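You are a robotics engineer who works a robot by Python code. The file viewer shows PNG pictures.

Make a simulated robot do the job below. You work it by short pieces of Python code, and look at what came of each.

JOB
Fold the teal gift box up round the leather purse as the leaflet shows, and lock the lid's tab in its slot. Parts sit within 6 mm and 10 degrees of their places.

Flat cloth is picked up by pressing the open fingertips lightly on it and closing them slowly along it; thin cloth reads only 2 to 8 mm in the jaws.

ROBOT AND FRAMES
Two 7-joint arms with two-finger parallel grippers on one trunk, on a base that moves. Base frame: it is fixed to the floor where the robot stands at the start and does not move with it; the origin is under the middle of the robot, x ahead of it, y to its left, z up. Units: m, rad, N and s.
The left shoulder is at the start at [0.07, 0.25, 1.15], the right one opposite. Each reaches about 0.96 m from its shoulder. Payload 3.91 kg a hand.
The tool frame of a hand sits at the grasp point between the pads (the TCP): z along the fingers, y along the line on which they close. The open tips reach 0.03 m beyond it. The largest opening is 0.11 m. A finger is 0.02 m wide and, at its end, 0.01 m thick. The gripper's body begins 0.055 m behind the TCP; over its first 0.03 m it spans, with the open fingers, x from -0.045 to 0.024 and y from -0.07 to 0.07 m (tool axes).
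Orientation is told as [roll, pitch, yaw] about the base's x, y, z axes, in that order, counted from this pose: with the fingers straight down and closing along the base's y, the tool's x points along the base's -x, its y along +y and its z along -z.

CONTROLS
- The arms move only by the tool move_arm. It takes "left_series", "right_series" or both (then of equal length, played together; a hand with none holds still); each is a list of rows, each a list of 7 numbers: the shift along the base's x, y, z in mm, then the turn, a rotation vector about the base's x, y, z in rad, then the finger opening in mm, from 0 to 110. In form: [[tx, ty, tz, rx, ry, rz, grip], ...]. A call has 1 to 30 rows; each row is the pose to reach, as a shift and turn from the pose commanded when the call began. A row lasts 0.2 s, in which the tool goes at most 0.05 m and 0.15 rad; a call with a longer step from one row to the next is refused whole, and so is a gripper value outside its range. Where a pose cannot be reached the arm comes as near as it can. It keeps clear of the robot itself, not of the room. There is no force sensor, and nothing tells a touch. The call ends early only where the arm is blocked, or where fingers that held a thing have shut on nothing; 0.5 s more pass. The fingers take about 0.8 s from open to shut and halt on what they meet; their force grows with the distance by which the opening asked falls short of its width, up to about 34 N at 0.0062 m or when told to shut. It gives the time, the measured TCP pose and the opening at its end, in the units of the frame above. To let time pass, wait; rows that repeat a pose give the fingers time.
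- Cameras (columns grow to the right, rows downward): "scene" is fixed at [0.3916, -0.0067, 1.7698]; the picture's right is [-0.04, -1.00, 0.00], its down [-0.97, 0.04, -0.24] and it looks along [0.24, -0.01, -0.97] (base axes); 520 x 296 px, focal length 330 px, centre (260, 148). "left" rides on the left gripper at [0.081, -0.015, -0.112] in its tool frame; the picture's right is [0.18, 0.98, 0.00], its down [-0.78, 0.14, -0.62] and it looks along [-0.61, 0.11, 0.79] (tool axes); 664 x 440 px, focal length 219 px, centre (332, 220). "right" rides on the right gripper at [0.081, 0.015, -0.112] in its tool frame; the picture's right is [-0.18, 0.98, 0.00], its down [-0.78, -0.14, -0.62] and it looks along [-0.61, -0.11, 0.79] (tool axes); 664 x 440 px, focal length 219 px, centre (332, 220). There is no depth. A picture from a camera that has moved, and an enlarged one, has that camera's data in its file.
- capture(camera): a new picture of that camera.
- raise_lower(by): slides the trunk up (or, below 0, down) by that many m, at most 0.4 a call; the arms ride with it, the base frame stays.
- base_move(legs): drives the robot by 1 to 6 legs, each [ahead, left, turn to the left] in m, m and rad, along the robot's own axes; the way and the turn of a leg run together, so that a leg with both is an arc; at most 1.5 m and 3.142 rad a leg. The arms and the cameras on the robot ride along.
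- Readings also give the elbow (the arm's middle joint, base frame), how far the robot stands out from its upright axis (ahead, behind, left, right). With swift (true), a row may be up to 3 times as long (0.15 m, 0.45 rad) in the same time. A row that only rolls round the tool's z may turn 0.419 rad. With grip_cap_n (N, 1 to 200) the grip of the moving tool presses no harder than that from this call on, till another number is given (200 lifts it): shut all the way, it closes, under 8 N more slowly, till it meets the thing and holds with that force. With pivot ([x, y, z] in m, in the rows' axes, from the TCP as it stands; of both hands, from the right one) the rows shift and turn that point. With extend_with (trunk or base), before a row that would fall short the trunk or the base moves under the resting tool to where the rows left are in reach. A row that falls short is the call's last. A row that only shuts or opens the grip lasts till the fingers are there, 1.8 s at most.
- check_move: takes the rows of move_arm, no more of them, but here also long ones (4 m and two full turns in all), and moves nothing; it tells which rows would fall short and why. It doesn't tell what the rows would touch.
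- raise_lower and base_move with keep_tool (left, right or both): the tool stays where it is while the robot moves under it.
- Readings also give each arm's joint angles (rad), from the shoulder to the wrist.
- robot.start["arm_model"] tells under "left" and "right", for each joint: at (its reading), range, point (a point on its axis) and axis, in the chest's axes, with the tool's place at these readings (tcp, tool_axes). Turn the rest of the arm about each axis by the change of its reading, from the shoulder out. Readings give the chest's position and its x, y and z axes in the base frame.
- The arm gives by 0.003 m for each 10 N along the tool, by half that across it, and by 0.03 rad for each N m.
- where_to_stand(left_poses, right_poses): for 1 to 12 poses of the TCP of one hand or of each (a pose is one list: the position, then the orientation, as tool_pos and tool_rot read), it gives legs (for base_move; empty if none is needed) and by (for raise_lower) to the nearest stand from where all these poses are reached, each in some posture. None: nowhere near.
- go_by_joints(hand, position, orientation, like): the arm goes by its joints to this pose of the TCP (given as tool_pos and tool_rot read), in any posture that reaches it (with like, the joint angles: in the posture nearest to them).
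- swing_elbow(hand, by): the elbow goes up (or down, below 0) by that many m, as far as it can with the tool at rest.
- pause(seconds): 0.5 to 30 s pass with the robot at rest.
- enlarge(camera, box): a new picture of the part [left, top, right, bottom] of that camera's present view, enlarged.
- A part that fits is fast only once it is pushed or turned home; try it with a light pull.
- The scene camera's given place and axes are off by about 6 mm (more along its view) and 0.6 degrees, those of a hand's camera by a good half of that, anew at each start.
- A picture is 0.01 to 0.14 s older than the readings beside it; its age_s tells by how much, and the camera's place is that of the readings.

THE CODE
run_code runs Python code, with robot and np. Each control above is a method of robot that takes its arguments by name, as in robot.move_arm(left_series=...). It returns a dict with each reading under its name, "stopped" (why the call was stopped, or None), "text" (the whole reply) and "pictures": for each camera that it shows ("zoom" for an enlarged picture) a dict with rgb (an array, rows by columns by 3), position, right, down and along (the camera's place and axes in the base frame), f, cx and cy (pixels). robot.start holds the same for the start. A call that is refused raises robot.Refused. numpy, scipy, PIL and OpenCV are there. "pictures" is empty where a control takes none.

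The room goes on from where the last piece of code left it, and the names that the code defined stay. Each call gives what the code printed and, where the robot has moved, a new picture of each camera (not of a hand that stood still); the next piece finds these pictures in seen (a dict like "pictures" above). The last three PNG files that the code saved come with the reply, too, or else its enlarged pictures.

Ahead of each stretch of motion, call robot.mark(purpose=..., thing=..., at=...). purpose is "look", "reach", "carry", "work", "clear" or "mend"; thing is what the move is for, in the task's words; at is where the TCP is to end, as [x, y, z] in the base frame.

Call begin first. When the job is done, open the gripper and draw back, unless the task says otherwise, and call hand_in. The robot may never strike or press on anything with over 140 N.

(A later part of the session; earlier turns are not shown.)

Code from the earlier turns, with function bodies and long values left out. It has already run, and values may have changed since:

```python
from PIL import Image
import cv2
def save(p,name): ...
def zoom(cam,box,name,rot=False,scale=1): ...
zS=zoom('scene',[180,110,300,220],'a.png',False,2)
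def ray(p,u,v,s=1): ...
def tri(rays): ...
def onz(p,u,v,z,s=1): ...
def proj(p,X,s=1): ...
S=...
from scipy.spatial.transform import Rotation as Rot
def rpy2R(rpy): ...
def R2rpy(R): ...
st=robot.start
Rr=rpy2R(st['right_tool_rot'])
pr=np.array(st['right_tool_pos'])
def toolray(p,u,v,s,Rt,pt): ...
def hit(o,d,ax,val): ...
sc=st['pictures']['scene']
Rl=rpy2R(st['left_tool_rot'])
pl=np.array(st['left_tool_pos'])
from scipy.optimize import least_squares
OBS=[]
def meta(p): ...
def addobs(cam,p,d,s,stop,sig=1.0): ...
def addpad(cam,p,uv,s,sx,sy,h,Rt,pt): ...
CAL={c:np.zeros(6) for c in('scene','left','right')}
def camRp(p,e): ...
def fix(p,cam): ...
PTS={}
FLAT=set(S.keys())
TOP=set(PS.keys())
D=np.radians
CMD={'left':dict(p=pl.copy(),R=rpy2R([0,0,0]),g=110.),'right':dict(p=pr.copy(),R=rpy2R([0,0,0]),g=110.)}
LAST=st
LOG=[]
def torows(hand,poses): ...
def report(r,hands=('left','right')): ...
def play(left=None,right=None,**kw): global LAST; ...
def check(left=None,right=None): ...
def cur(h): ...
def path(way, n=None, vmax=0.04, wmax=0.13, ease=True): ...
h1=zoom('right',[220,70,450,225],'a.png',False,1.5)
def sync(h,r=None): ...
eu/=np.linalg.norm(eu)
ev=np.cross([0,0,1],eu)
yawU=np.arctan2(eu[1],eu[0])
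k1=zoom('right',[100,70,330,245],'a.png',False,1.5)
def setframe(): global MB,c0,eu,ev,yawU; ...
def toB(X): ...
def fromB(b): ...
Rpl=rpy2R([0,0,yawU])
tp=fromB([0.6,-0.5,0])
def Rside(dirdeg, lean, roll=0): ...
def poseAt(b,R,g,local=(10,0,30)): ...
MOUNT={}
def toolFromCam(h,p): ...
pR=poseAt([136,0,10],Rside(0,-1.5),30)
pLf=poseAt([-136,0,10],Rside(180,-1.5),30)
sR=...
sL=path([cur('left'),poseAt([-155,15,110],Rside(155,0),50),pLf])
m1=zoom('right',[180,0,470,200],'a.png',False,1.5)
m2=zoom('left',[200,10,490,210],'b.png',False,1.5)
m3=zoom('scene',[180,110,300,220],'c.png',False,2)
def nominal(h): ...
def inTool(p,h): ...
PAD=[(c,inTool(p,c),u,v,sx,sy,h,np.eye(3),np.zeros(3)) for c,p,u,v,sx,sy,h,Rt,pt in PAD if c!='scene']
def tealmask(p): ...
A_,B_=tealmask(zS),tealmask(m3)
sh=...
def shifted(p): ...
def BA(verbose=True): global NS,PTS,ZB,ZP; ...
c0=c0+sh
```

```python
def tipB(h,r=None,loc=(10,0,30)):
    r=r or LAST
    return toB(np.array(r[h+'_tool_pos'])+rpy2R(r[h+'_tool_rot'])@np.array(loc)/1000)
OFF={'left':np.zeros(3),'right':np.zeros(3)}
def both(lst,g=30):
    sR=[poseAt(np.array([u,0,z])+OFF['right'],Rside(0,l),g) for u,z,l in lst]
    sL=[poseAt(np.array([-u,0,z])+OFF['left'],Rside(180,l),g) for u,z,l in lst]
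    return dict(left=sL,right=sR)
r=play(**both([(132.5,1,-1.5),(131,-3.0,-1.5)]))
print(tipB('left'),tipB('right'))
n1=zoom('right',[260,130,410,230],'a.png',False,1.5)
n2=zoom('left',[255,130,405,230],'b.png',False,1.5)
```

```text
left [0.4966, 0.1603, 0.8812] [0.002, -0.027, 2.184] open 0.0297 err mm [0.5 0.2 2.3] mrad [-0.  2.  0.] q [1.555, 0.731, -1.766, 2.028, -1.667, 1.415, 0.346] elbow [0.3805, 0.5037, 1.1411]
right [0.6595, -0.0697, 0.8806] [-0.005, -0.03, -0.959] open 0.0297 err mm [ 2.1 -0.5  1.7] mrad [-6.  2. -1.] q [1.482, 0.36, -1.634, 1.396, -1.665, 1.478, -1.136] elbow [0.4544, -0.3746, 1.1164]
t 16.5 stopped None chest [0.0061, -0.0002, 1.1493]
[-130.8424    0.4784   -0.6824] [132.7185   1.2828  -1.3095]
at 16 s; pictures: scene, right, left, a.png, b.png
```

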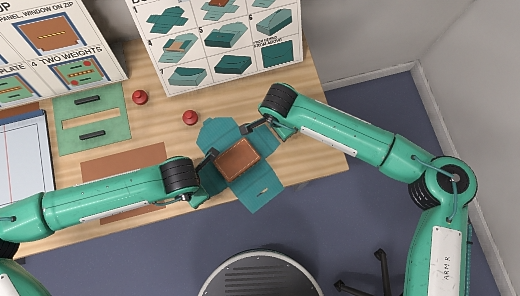

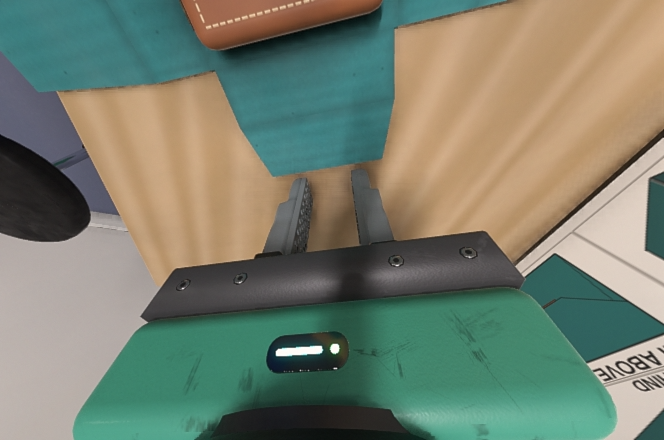

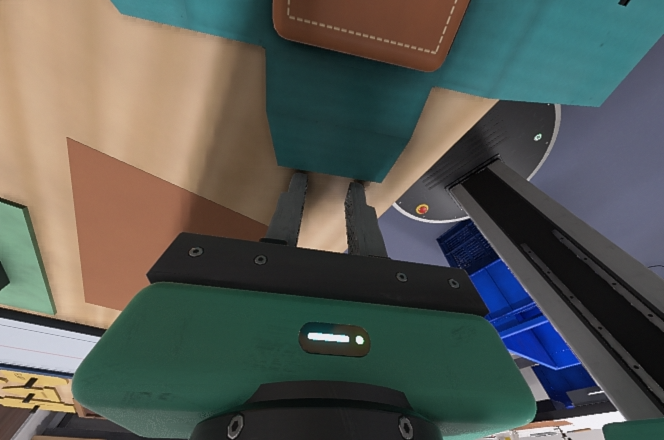

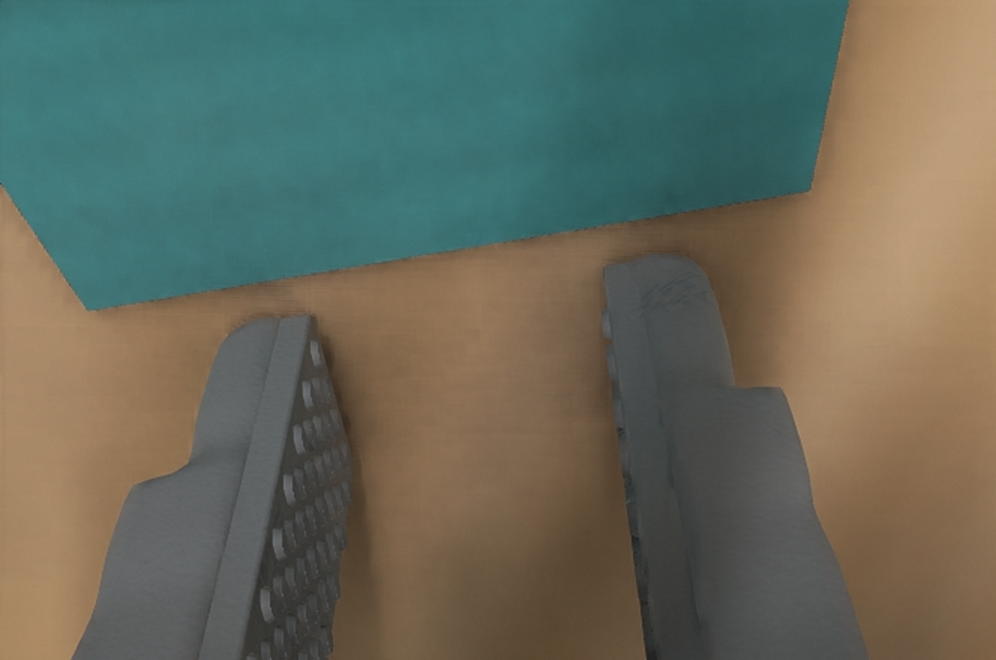

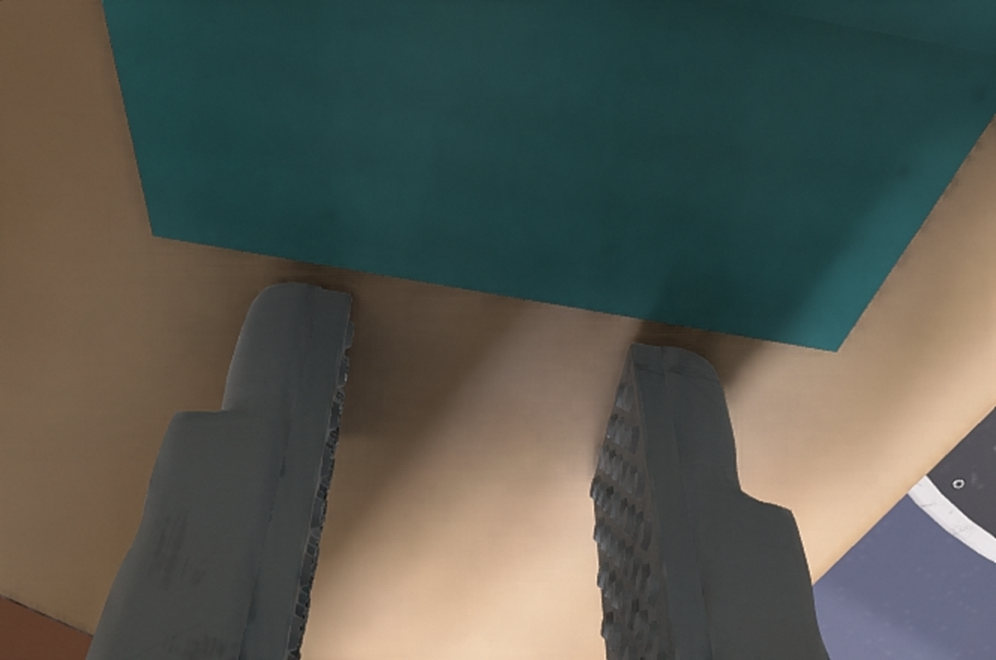

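```python
robot.mark(purpose='work',thing='side walls of the teal gift box',at=[float(x) for x in poseAt([60,0,24],Rside(0,35),30)[0]])
r=play(**both([(128.5,-2.4,-1),(126.5,-2.1,-0.5)]))
print(tipB('left'),tipB('right'))
n1=zoom('right',[180,20,470,220],'a.png',False,1.5)
n2=zoom('left',[200,20,490,220],'b.png',False,1.5)
```

```text
left [0.498, 0.1589, 0.881] [0.0, -0.008, 2.183] open 0.0297 err mm [-0.3  2.   1.4] mrad [-1. -0. -1.] q [1.552, 0.731, -1.761, 2.03, -1.676, 1.403, 0.351] elbow [0.3827, 0.505, 1.138]
right [0.6558, -0.0663, 0.8804] [-0.003, -0.016, -0.955] open 0.0294 err mm [ 0.7 -0.3  0.8] mrad [-8. -2.  3.] q [1.478, 0.361, -1.628, 1.401, -1.658, 1.475, -1.136] elbow [0.4512, -0.3736, 1.1124]
t 17.1 stopped None chest [0.0064, 0.0001, 1.1491]
[-128.3186    0.8681   -0.7025] [127.3861   0.2356  -1.3794]
at 17 s; pictures: scene, right, a.png, b.png
```

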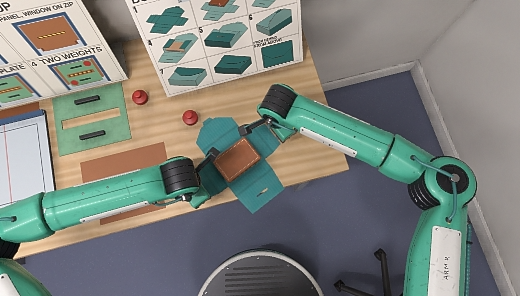

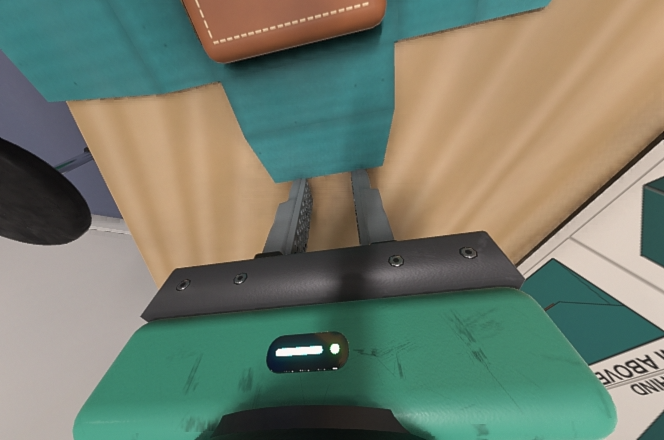

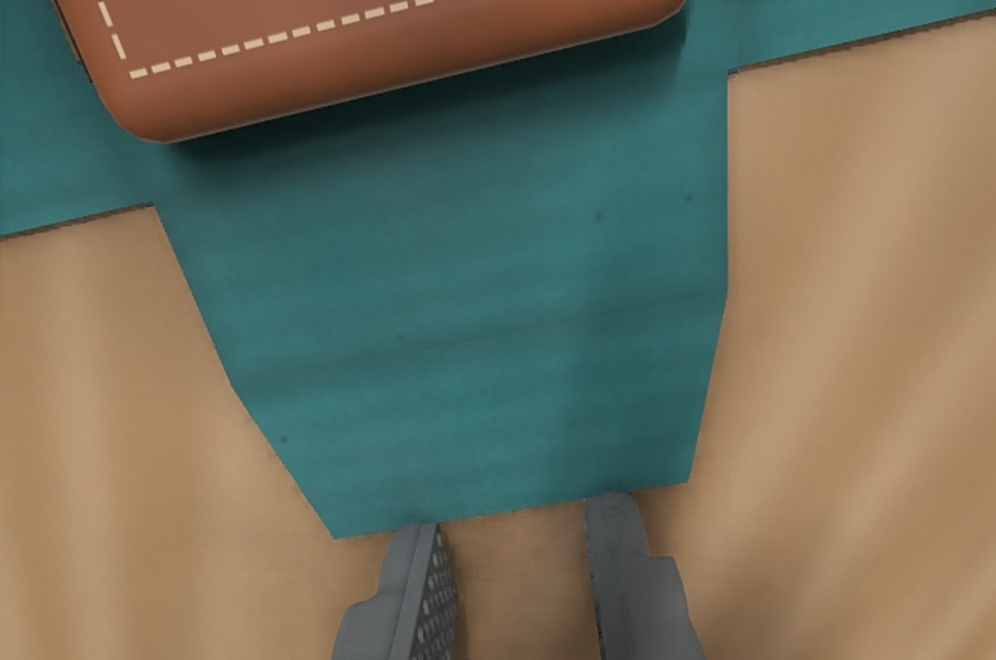

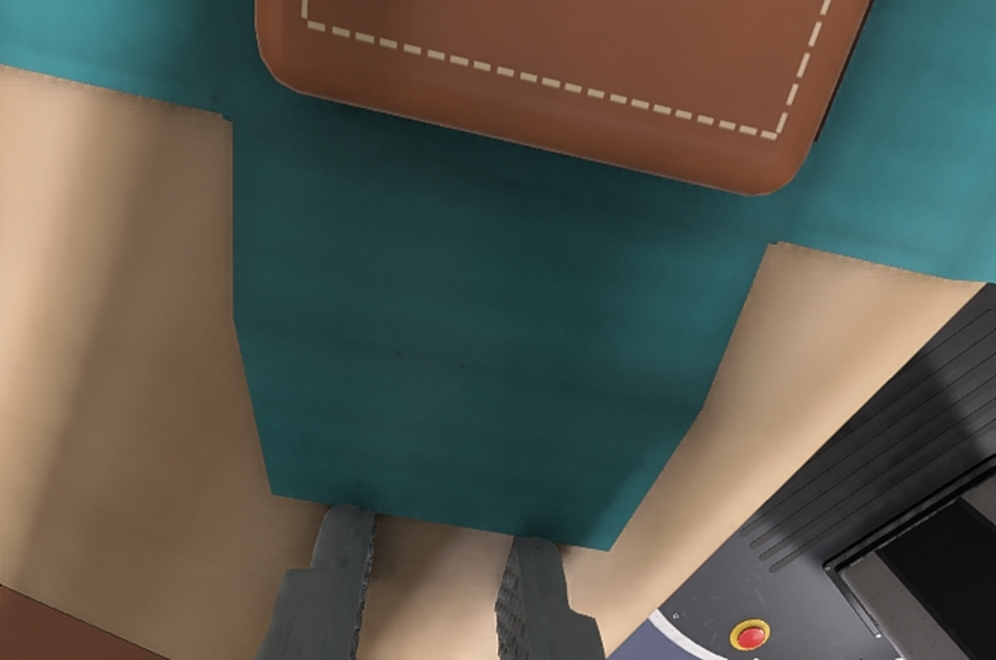

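```python
def arc(a,Rr_=61.7,z0=-1.6): return 64.3+Rr_*np.cos(D(a)),z0+Rr_*np.sin(D(a))
lst=[(126.0,-1.7,-0.3)]+[(*arc(a),l) for a,l in((2,0),(6,0.5),(11,1.5),(17,3),(23,5))]
r=play(**both(lst))
print(lst[-1],tipB('left'),tipB('right'))
n1=zoom('right',[180,20,470,220],'a.png',False,1.5)
n2=zoom('left',[200,20,490,220],'b.png',False,1.5)
```

```text
left [0.4989, 0.1558, 0.9042] [0.0, 0.089, 2.184] open 0.0297 err mm [-0.9  1.   1.1] mrad [-1. -1.  0.] q [1.585, 0.778, -1.735, 2.077, -1.674, 1.346, 0.353] elbow [0.3688, 0.5159, 1.1496]
right [0.6529, -0.0626, 0.904] [-0.007, 0.09, -0.956] open 0.0294 err mm [-0.8  1.3  0.9] mrad [-2.  7.  2.] q [1.484, 0.38, -1.571, 1.391, -1.564, 1.494, -1.178] elbow [0.4463, -0.3802, 1.1152]
t 18.8 stopped None chest [0.0054, 0.0013, 1.1476]
(np.float64(121.09514945801557), np.float64(22.50811062778819), 5) [-122.3982   -0.1696   23.5842] [119.5544  -0.1229  23.3975]
at 19 s; pictures: scene, right, left, a.png, b.png
```

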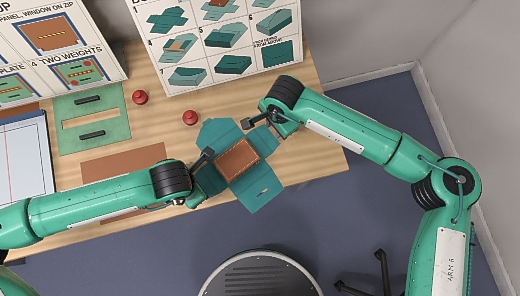

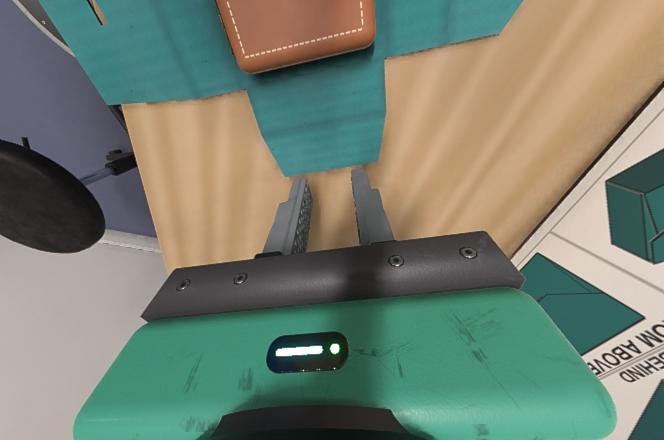

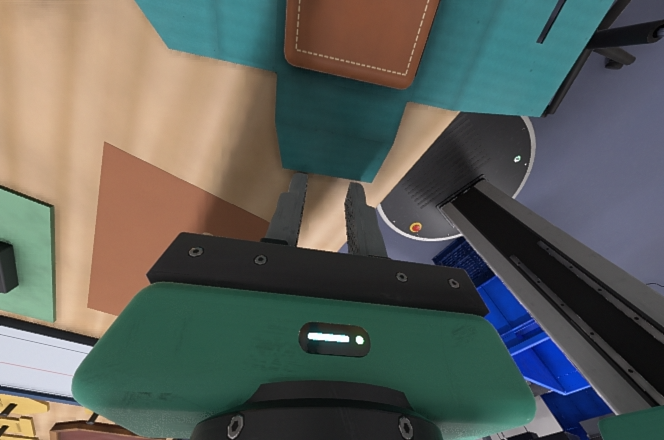

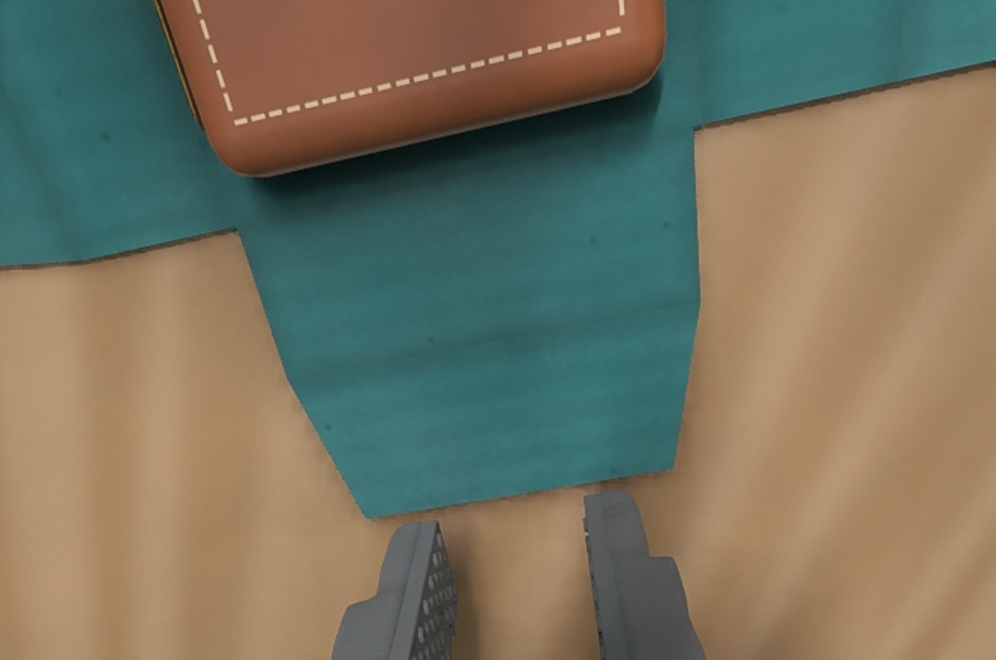

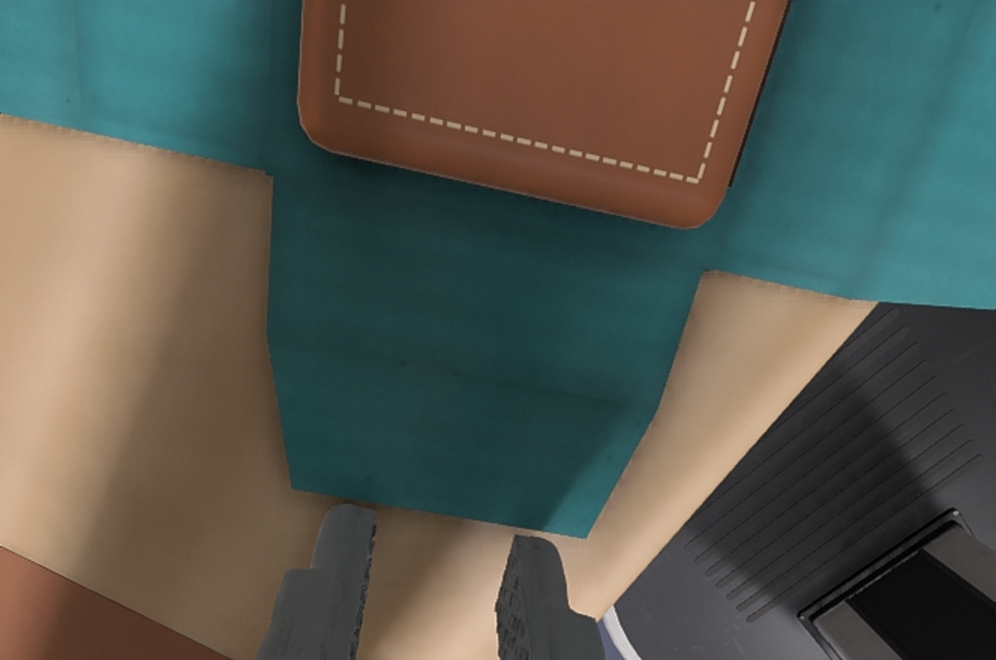

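```python
# box model (inner surface), mm. angles: R1,R2,L1,L2,F1,F2,B1,B2,B3
HU,HV=64.3,47.3
WS,WF,WB=29.4,31.2,33.2
NAMES=['du','dv','yaw','R1','R2','L1','L2','F1','F2','B1','B2','B3']
STATE=dict.fromkeys(NAMES,0.)
def model(s):
    P={}
    def chain(pre,dirv,latv,h0,segs,angs):
        o=np.array(dirv)*h0;a=0
        for (Lg,pts),ang in zip(segs,angs):
            a+=D(ang);d=np.array(dirv)*np.cos(a)+np.array([0,0,1])*np.sin(a)
            for n,(t,w) in pts.items(): P[pre+n]=o+d*t+np.array(latv)*w
            o=o+d*Lg
    side=[(WS,{'0b':(0,45.3),'0f':(0,-45.3),'1b':(WS,45.3),'1f':(WS,-45.3)}),(34,{'2b':(34,37.3),'2f':(34,-37.3)})]
    chain('R',[1.,0,0],[0,1.,0],HU,side,[s['R1'],s['R2']])
    chain('L',[-1.,0,0],[0,1.,0],HU,side,[s['L1'],s['L2']])
    lr=lambda n,t,w:{n+'l':(t,-w),n+'r':(t,w)}
    t0=HV+WF
    chain('F',[0,-1.,0],[1.,0,0],HV,[(WF,{**lr('0',0,63.6),**lr('1',WF,63.6)}),(66,{**lr('2',144.8-t0,55.8),**lr('sa',112.4-t0,18.2),**lr('sb',116.9-t0,18.2)})],[s['F1'],s['F2']])
    t0=HV+WB
    chain('B',[0,1.,0],[1.,0,0],HV,[(WB,{**lr('0',0,63.6),**lr('1',WB,63.6)}),(139.9-t0,{**lr('s',111.3-t0,63.6),**lr('2',139.9-t0,25.5),**lr('t',139.9-t0,16.5)}),(10.3,lr('3',10.3,12.9))],[s['B1'],s['B2'],s['B3']])
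    Rz=Rot.from_euler('z',D(s['yaw'])).as_matrix()
    return {k:Rz@v+[s['du'],s['dv'],0] for k,v in P.items()}
EDGES=[]
for c in 'RL': EDGES+=[(c+a,c+b) for a,b in[('0b','0f'),('0b','1b'),('0f','1f'),('1b','1f'),('1b','2b'),('1f','2f'),('2b','2f')]]
EDGES+=[('F'+a,'F'+b) for a,b in[('0l','0r'),('0l','1l'),('0r','1r'),('1l','1r'),('1l','2l'),('1r','2r'),('2l','2r'),('sal','sar'),('sbl','sbr'),('sal','sbl'),('sar','sbr')]]
EDGES+=[('B'+a,'B'+b) for a,b in[('0l','0r'),('0l','1l'),('0r','1r'),('1l','1r'),('1l','sl'),('1r','sr'),('sl','2l'),('sr','2r'),('2l','2r'),('tl','3l'),('tr','3r'),('3l','3r')]]
def fit(obs,free,state=None,update=True):
    # obs: list of (cam,pic,scale,{name:(u,v)})
    s0=dict(state or STATE)
    def res(x):
        s=dict(s0);s.update(zip(free,x));M=model(s);r=[]
        for j,(cam,p,sc,d) in enumerate(obs):
            e=x[len(free)+6*j:len(free)+6*j+6];r+=list(e)
            Rc,o=camRp(p,CAL[cam]+e*np.array([.0008]*3+[.002]*3)*(0.3 if cam=='scene' else 1))
            for k,(u,v) in d.items():
                q=Rc.T@(fromB(M[k])-o);r+=[(p['cx']+p['f']*q[0]/q[2]-u/sc)/1.3,(p['cy']+p['f']*q[1]/q[2]-v/sc)/1.3]
        r+=[(s[k]-s0[k])/100 for k in free]
        return np.array(r)
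    s=least_squares(res,[s0[k] for k in free]+[0]*(6*len(obs)),loss='soft_l1')
    sd=np.sqrt(np.diag(np.linalg.pinv(s.jac.T@s.jac)))
    print({k:(round(float(a),1),round(float(b),1)) for k,a,b in zip(free,s.x,sd)},'rms',round(float(np.sqrt(np.mean(s.fun**2))),2),'max',round(float(np.abs(s.fun).max()),1))
    s0.update(zip(free,map(float,s.x)))
    if update: STATE.update(s0)
    return s0
def overlay(cam,p,sc,name,state=None):
    im=cv2.resize(np.asarray(p['rgb']).astype(np.uint8),None,fx=sc,fy=sc,interpolation=cv2.INTER_CUBIC);M=model(state or STATE);q=fix(p,cam)
    for a,b in EDGES:
        A,B=fromB(M[a]),fromB(M[b])
        if min((A-q['position'])@q['along'],(B-q['position'])@q['along'])<0.01: continue
        cv2.line(im,tuple(int(x) for x in proj(q,A,sc)*4),tuple(int(x) for x in proj(q,B,sc)*4),(255,255,0),1,cv2.LINE_AA,2)
    Image.fromarray(im).save(name)
fit([('right',n1,1.5,{'R0f':(238,229),'R0b':(695,128),'R1f':(288,379),'R1b':(700,302),'R2f':(368,519),'R2b':(673,468)}),
     ('left',n2,1.5,{'L0b':(272,177),'L0f':(703,271),'L1b':(267,336),'L1f':(657,412),'L2b':(291,489),'L2f':(586,539)})],['du','dv','yaw','R1','R2','L1','L2'])
```

```text
{'du': (-1.6, 0.6), 'dv': (-0.2, 0.7), 'yaw': (0.2, 0.2), 'R1': (-0.7, 2.6), 'R2': (2.5, 4.8), 'L1': (1.0, 2.7), 'L2': (0.4, 4.8)} rms 0.32 max 0.7
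at 19 s; pictures: none, as the robot has not moved
```

```python
ZT=ZB-0.0015
pts=[onz(fix(m3,'scene'),*uv,ZT,2) for uv in[(100,587),(500,483),(765,411),(1035,339)]]+[onz(fix(n2,'left'),*uv,ZT,1.5) for uv in[(878,303),(600,619)]]+[onz(fix(k1,'right'),*uv,ZT,1.5) for uv in[(378,0),(400,131),(484,645)]]
for p in pts: print(p,toB(p))
pts=np.array(pts);A=np.polyfit(pts[:,1],pts[:,0],1);print(A,np.degrees(np.arctan(-A[0])),(np.polyval(A,pts[:,1])-pts[:,0])*1000)
TYAW=np.arctan(-A[0]);tn=np.array([np.cos(TYAW),np.sin(TYAW),0]);ta=np.array([np.sin(TYAW),-np.cos(TYAW),0]);t0=np.array([A[1],0,ZB])
def toT(X): return np.array([(X-t0)@ta,(X-t0)@tn,X[2]-ZB])*1000
print('box',toT(c0))
q=fix(m3,'scene')
for n,uv,z in[('leather',(170,461),0),('leather',(122,526),0),('leather',(111,170),0),('weight',(252,42),.012)]: print(n,toT(onz(q,*uv,ZT+z,2)))
q=fix(sc,'scene')
for uv in[(348,168),(169,97),(303,62)]: print(uv,toT(onz(q,*uv,ZT)))
```

```text
[0.4228 0.2544 0.8501] [-259.4217   -5.643    -1.4925]
[0.4656 0.0516 0.8501] [-69.0141 -87.3661  -1.4925]
[ 0.4962 -0.0862  0.8501] [  61.3247 -141.6279   -1.4925]
[ 0.5273 -0.2295  0.8501] [ 196.4953 -198.6397   -1.4925]
[0.4685 0.0481 0.8501] [-64.4831 -87.0105  -1.4925]
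[0.448  0.1415 0.8501] [-152.6633  -50.0145   -1.4925]
[0.465  0.0683 0.8501] [-82.9926 -78.2079  -1.4925]
[0.4695 0.0482 0.8501] [-63.9438 -86.0913  -1.4925]
[ 0.4984 -0.0833  0.8501] [  60.2034 -138.1666   -1.4925]
[-0.2161  0.4786] 12.19485923801338 [ 0.7806  1.872   1.0365  0.8658 -0.2694  0.0269 -1.1842 -1.3504 -1.7778]
box [-23.7113 105.5232  -0.0075]
leather [-213.8963   52.2023   -1.5   ]
leather [-243.9196   26.2011   -1.5   ]
leather [-213.7242  211.4217   -1.5   ]
weight [-124.838   257.9616   10.5   ]
(348, 168) [272.6593   3.7782  -1.5   ]
(169, 97) [-173.5031  341.9043   -1.5   ]
(303, 62) [243.4154 350.5978  -1.5   ]
at 19 s; pictures: none, as the robot has not moved
```

```python
def rebase(du=None,dv=None,yaw=None):
    global c0,eu,ev,yawU,MB
    du=STATE['du'] if du is None else du;dv=STATE['dv'] if dv is None else dv;yaw=STATE['yaw'] if yaw is None else yaw
    c0=fromB([du,dv,0]);yawU=yawU+D(yaw);MB=Rot.from_euler('z',yawU).as_matrix();eu,ev=MB[:,0],MB[:,1]
    STATE.update(du=0.,dv=0.,yaw=0.);print('box',c0,np.degrees(yawU)+90,toT(c0))
rebase();STATE.update(R1=0,R2=0,L1=0,L2=0)
robot.mark(purpose='mend',thing='side flaps of the teal gift box',at=[float(x) for x in poseAt([107,0,-2.5],Rside(0,0),30)[0]])
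sL=[];sR=[]
for u,z,l,g in[(118,21,4,55),(114,18,3,80),(111,14,2,98),(108.5,9,1,98),(107,4,0,98),(107,0,0,98),(107,-2.4,0,98)]:
    b=both([(u,z,l)],g);sL+=b['left'];sR+=b['right']
r=play(left=sL,right=sR)
print(tipB('left'),tipB('right'))
r=play(**both([(107,-2.4,0)],79),grip_cap_n=6)
n1=zoom('right',[180,60,470,260],'a.png',False,1.5)
n2=zoom('left',[200,60,490,260],'b.png',False,1.5)
```

```text
box [0.5756 0.0467 0.8516] 35.28209853883276 [-25.1095 104.6822  -0.0075]
left [0.5081, 0.1423, 0.8804] [-0.003, -0.001, 2.184] open 0.098 err mm [0.1 0.1 1.2] mrad [ 3. -2. -3.] q [1.56, 0.688, -1.765, 1.993, -1.669, 1.391, 0.358] elbow [0.3905, 0.4892, 1.1427]
right [0.6432, -0.0483, 0.8795] [-0.007, 0.001, -0.958] open 0.0983 err mm [0.  0.6 0.3] mrad [-3.  6. -3.] q [1.475, 0.342, -1.621, 1.424, -1.648, 1.478, -1.096] elbow [0.4525, -0.3678, 1.1087]
t 20.4 stopped None chest [0.0051, 0.001, 1.1477]
[-107.1046    0.1924   -1.2333] [106.519    0.1417  -2.1127]
left [0.5081, 0.1425, 0.8808] [0.0, -0.002, 2.187] open 0.083 err mm [0.1 0.3 1.6] mrad [2. 1. 0.] q [1.56, 0.689, -1.763, 1.993, -1.665, 1.393, 0.356] elbow [0.3905, 0.4892, 1.1427]
right [0.6434, -0.048, 0.8791] [0.0, 0.001, -0.952] open 0.0835 err mm [ 0.2  0.9 -0.1] mrad [1. 1. 3.] q [1.475, 0.346, -1.621, 1.429, -1.653, 1.473, -1.098] elbow [0.4503, -0.365, 1.1124]
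t 21.8 stopped None chest [0.0053, 0.0011, 1.1476]
at 22 s; pictures: scene, right, left, a.png, b.png
```

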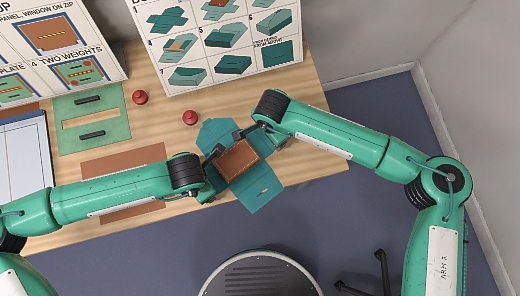

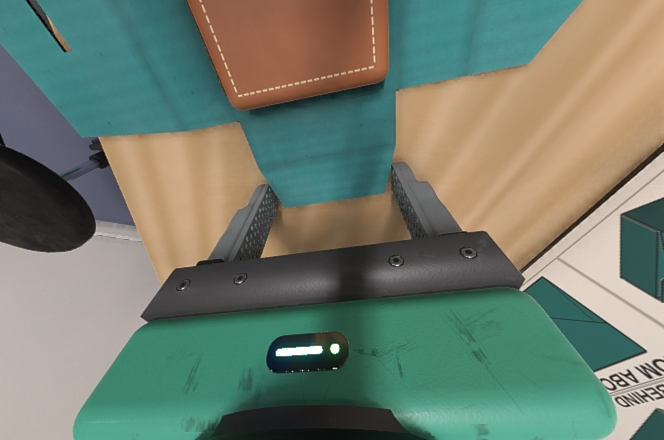

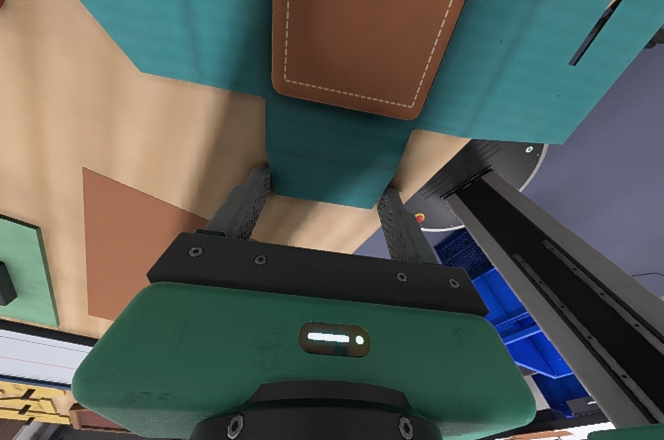

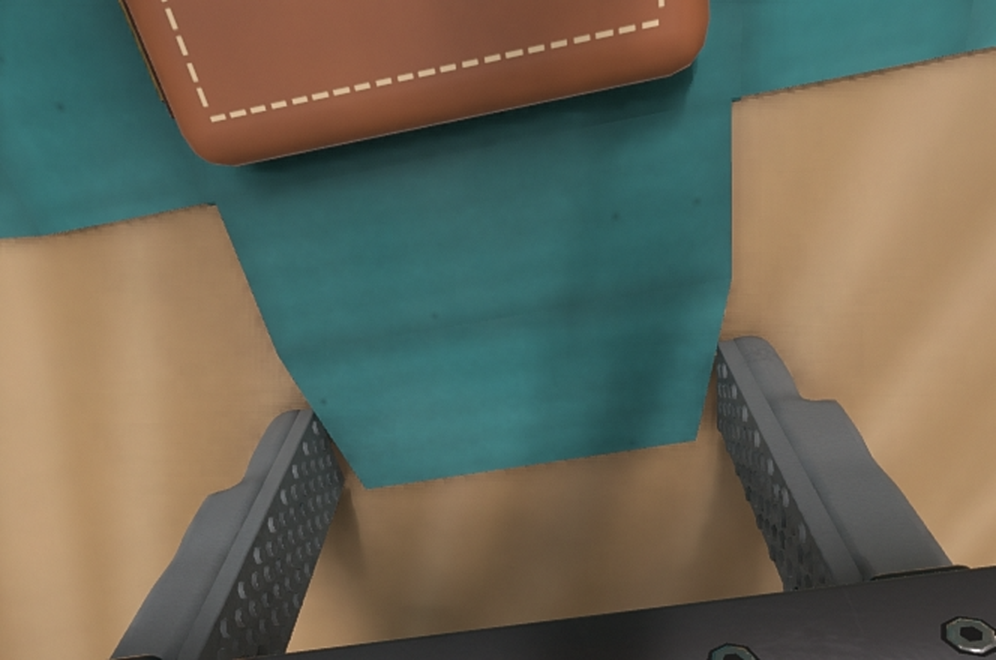

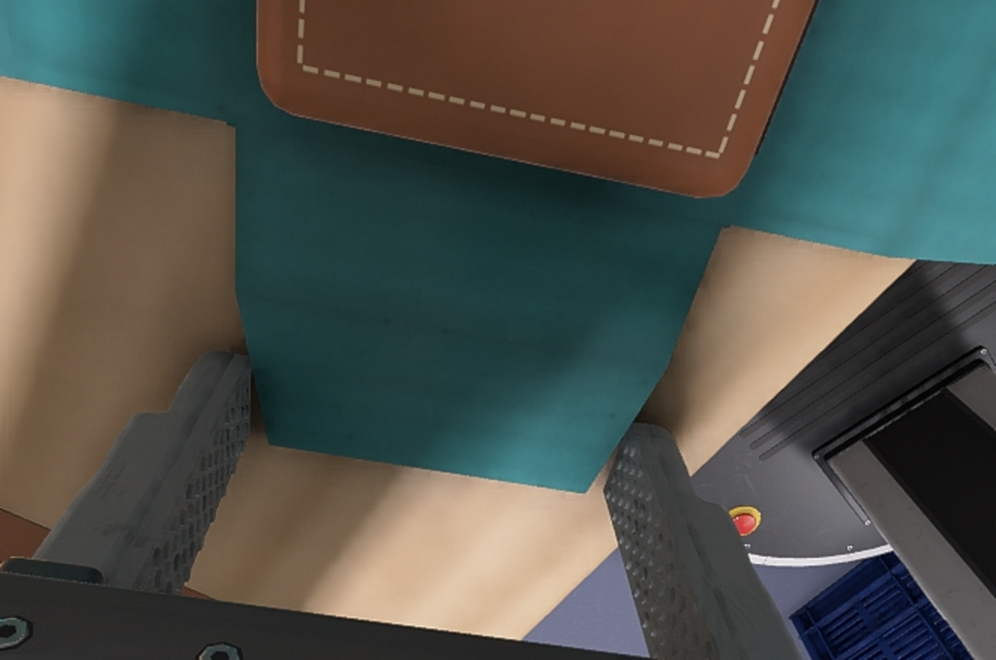

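```python
robot.mark(purpose='work',thing='side walls of the teal gift box',at=[float(x) for x in poseAt([80,0,38],Rside(0,11),30)[0]])
lst=[(*arc(a,42.7,-1.3),l) for a,l in((3,0),(10,0.5),(20,1.5),(32,3.3),(44,5.8),(56,8.5),(64,10.5),(68,11.5))]
r=play(**both(lst,79))
print(lst[-1],tipB('left'),tipB('right'))
n1=zoom('right',[180,60,470,260],'a.png',False,1.5)
n2=zoom('left',[200,60,490,260],'b.png',False,1.5)
n3=zoom('scene',[180,110,300,220],'c.png',False,2)
```

```text
STOPPED time_s: 24.0
left_tool_pos: [0.5194, 0.1259, 0.9186]
left_tool_rot: [-0.001, 0.197, 2.192]
left_opening: 0.0778
left_joint angles: [1.569, 0.742, -1.682, 2.046, -1.702, 1.286, 0.372]
left_elbow: [0.3784, 0.5073, 1.1492]
right_tool_pos: [0.6338, -0.032, 0.9177]
right_tool_rot: [-0.007, 0.198, -0.951]
right_opening: 0.0788
right_joint angles: [1.466, 0.361, -1.518, 1.414, -1.492, 1.491, -1.148]
right_elbow: [0.4504, -0.3713, 1.1097]
left joints allow a turn about the tool's z of: [3.316, -2.618]
right joints allow a turn about the tool's z of: [4.189, -1.745]
trunk travel left (down, up): [-0.583, 0.357]
robot x, y, heading: [0.0015, 0.0012, -0.004]
stands out: [0.713, 0.29, 0.578, 0.445]
chest position: [0.0054, 0.0012, 1.1476]
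chest axes: [[1.0, 0.0, -0.0043], [0.0, 1.0, -0.0005], [0.0043, 0.0005, 1.0]]
stopped in row 8 (left hand): the held thing left the tool; the commanded pose is now the measured one
left [0.5194, 0.1259, 0.9186] [-0.001, 0.197, 2.192] open 0.0778 err mm [-0.7  0.8  1.3] mrad [4. 1. 6.] q [1.569, 0.742, -1.682, 2.046, -1.702, 1.286, 0.372] elbow [0.3784, 0.5073, 1.1492]
right [0.6338, -0.032, 0.9177] [-0.007, 0.198, -0.951] open 0.0788 err mm [ 2.7 -0.2  0.4] mrad [-6.  4.  5.] q [1.466, 0.361, -1.518, 1.414, -1.492, 1.491, -1.148] elbow [0.4504, -0.3713, 1.1097]
t 24.0 stopped stopped in row 8 (left hand): the held thing left the tool; the commanded pose is now the measured one chest [0.0054, 0.0012, 1.1476]
(np.float64(80.29570153885943), np.float64(38.29075059000183), 11.5) [-81.4822  -0.0052  39.5141] [82.1093  1.7903 38.6305]
at 24 s; pictures: scene, right, left, a.png, b.png, c.png
```

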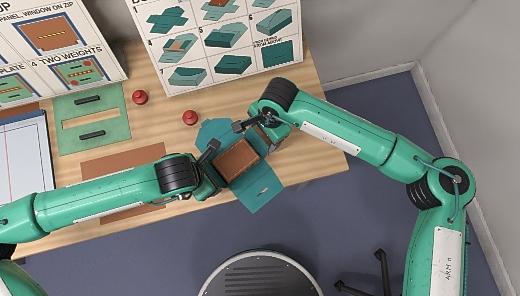

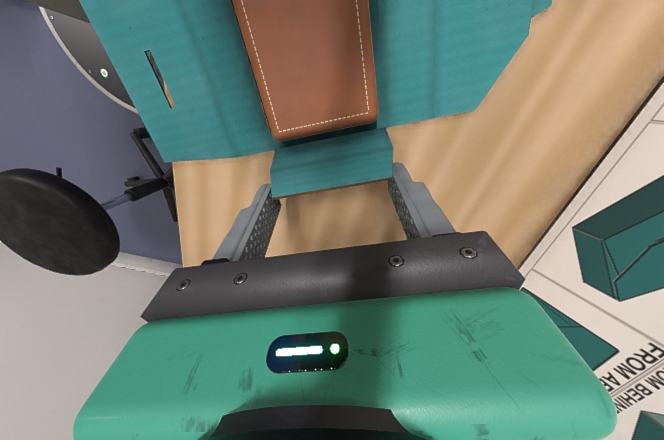

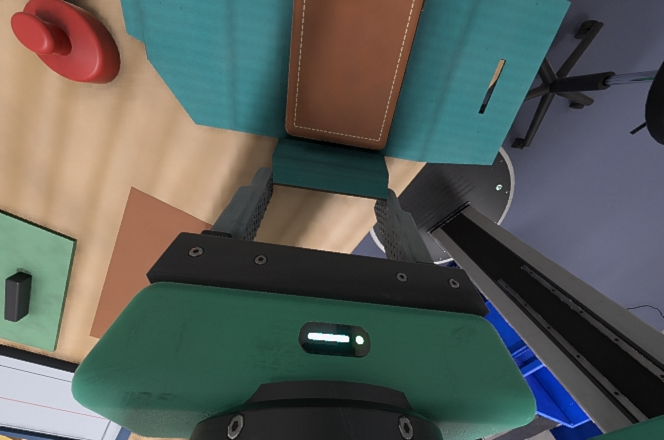

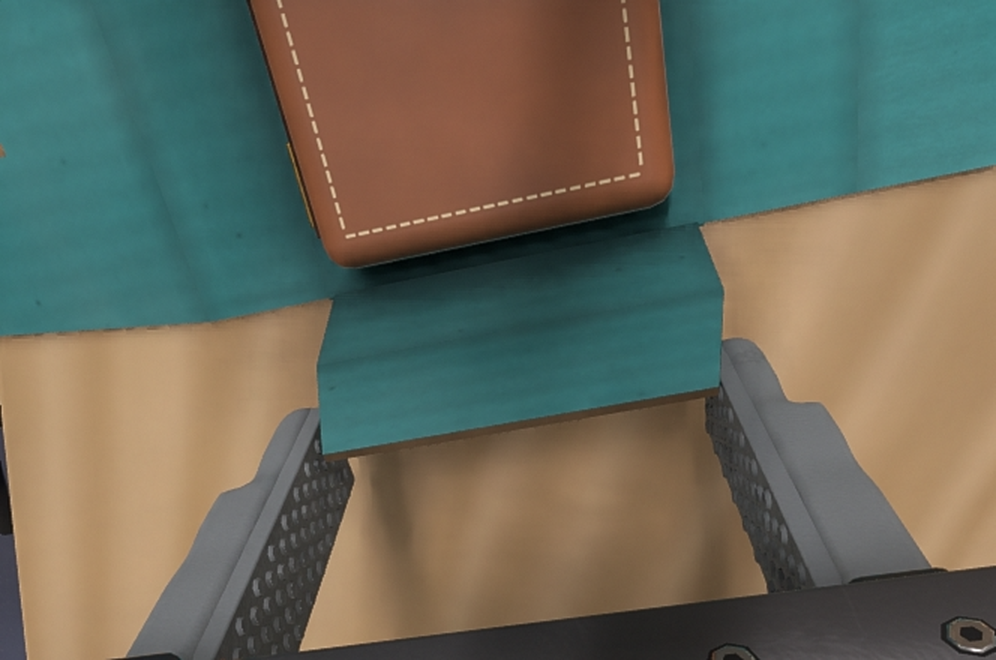

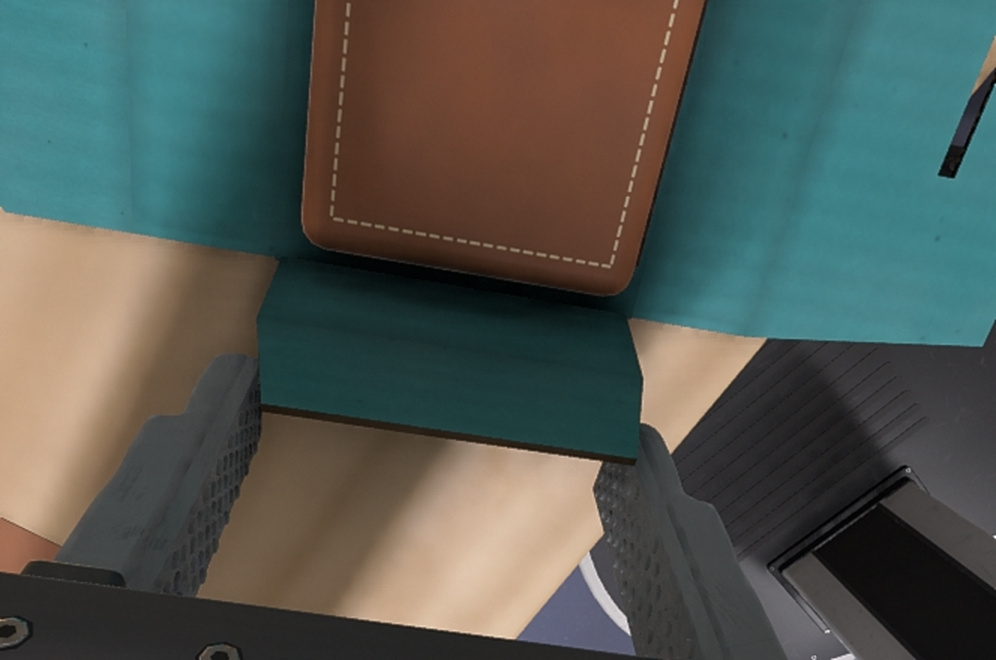

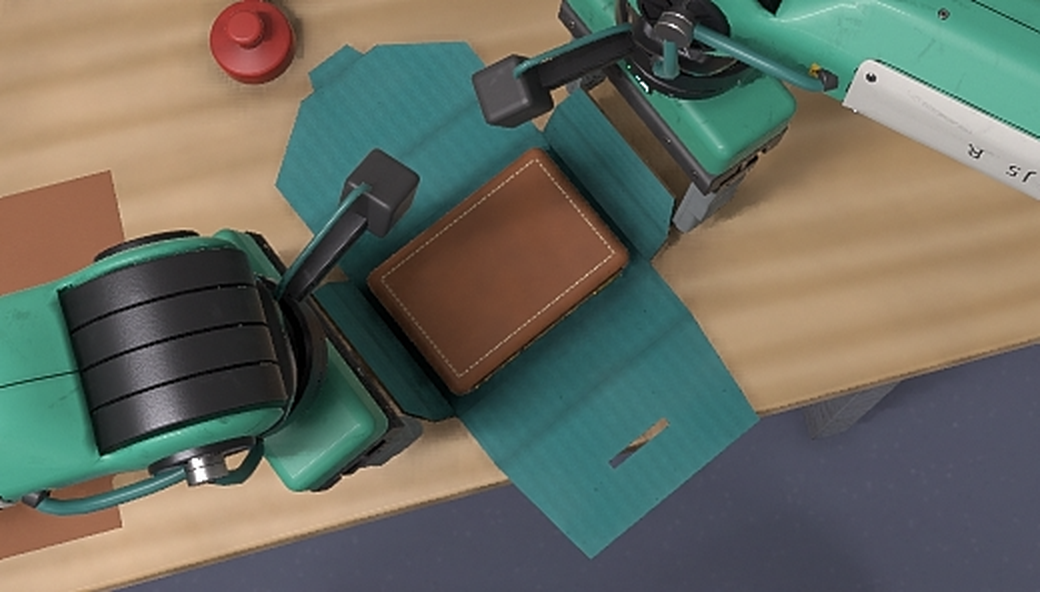

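```python
sync('left');sync('right')
STATE.update(R1=60,L1=60)
fit([('right',n1,1.5,{'R0f':(333,298),'R0b':(699,224),'R1f':(317,369),'R1b':(724,289),'R2f':(323,453),'R2b':(719,387),'F1r':(214,320)}),
     ('left',n2,1.5,{'L0b':(279,258),'L0f':(628,317),'L1b':(257,320),'L1f':(644,379),'L2b':(262,404),'L2f':(637,457),'F2l':(982,347),'Bsl':(3,211)}),
     ('scene',n3,2,{'F2l':(591,559),'F2r':(760,420),'Bsl':(275,186),'Bsr':(465,42),'B3l':(308,74),'B3r':(347,45)})],['du','dv','yaw','R1','R2','L1','L2'])
rebase()
print(tipB('left'),tipB('right'))
q=fix(n1,'right');print([toB(onz(q,*uv,ZB+0.0183,1.5)) for uv in[(345,237),(641,173)]])
q=fix(n2,'left');print([toB(onz(q,*uv,ZB+0.0183,1.5)) for uv in[(332,218),(611,267)]])
```

```text
{'du': (-1.9, 0.5), 'dv': (1.0, 0.5), 'yaw': (1.3, 0.1), 'R1': (68.0, 1.0), 'R2': (4.8, 1.7), 'L1': (71.1, 1.1), 'L2': (5.0, 1.8)} rms 0.5 max 1.4
box [0.5753 0.0487 0.8516] 36.611454432525875 [-27.2093 104.8335  -0.0075]
[-79.611    0.8794  39.5141] [83.9782 -1.1208 38.6305]
[array([ 50.3982, -32.7634,  18.3075]), array([50.2753, 32.2741, 18.3075])]
[array([-51.4402,  31.4073,  18.3075]), array([-51.4933, -33.3127,  18.3075])]
at 24 s; pictures: none, as the robot has not moved
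```

```python
sL=[];sR=[]
for u,z,l,g in[(85,37,16,74),(85,32,23,62),(83,27,30,50),(81,23,35,40),(80,22,37,36)]:
    b=both([(u,z,l)],g);sL+=b['left'];sR+=b['right']
r=play(left=sL,right=sR,grip_cap_n=12)
print(tipB('left'),tipB('right'))
def look3(bR=[180,60,470,260],bL=[190,60,480,260],bS=[180,110,300,220]):
    global n1,n2,n3
    n1=zoom('right',bR,'a.png',False,1.5)
    n2=zoom('left',bL,'b.png',False,1.5)
    n3=zoom('scene',bS,'c.png',False,2)
look3()
```

```text
left [0.5133, 0.1338, 0.8914] [0.001, 0.647, 2.208] open 0.057 err mm [ 1.2 -0.1 -0.2] mrad [-1. -0. -2.] q [1.361, 0.967, -1.642, 2.201, -2.073, 0.84, 0.433] elbow [0.3078, 0.568, 1.0976]
right [0.6383, -0.034, 0.8911] [-0.002, 0.648, -0.932] open 0.058 err mm [-0.3  2.4 -0.5] mrad [1. 3. 1.] q [1.292, 0.387, -1.358, 1.23, -1.21, 1.473, -1.428] elbow [0.4316, -0.3839, 1.0464]
t 25.5 stopped None chest [0.0053, 0.0013, 1.1475]
[-79.204    0.8667  21.8677] [77.8935  1.1521 21.5938]
at 27 s; pictures: scene, right, left, a.png, b.png, c.png
```

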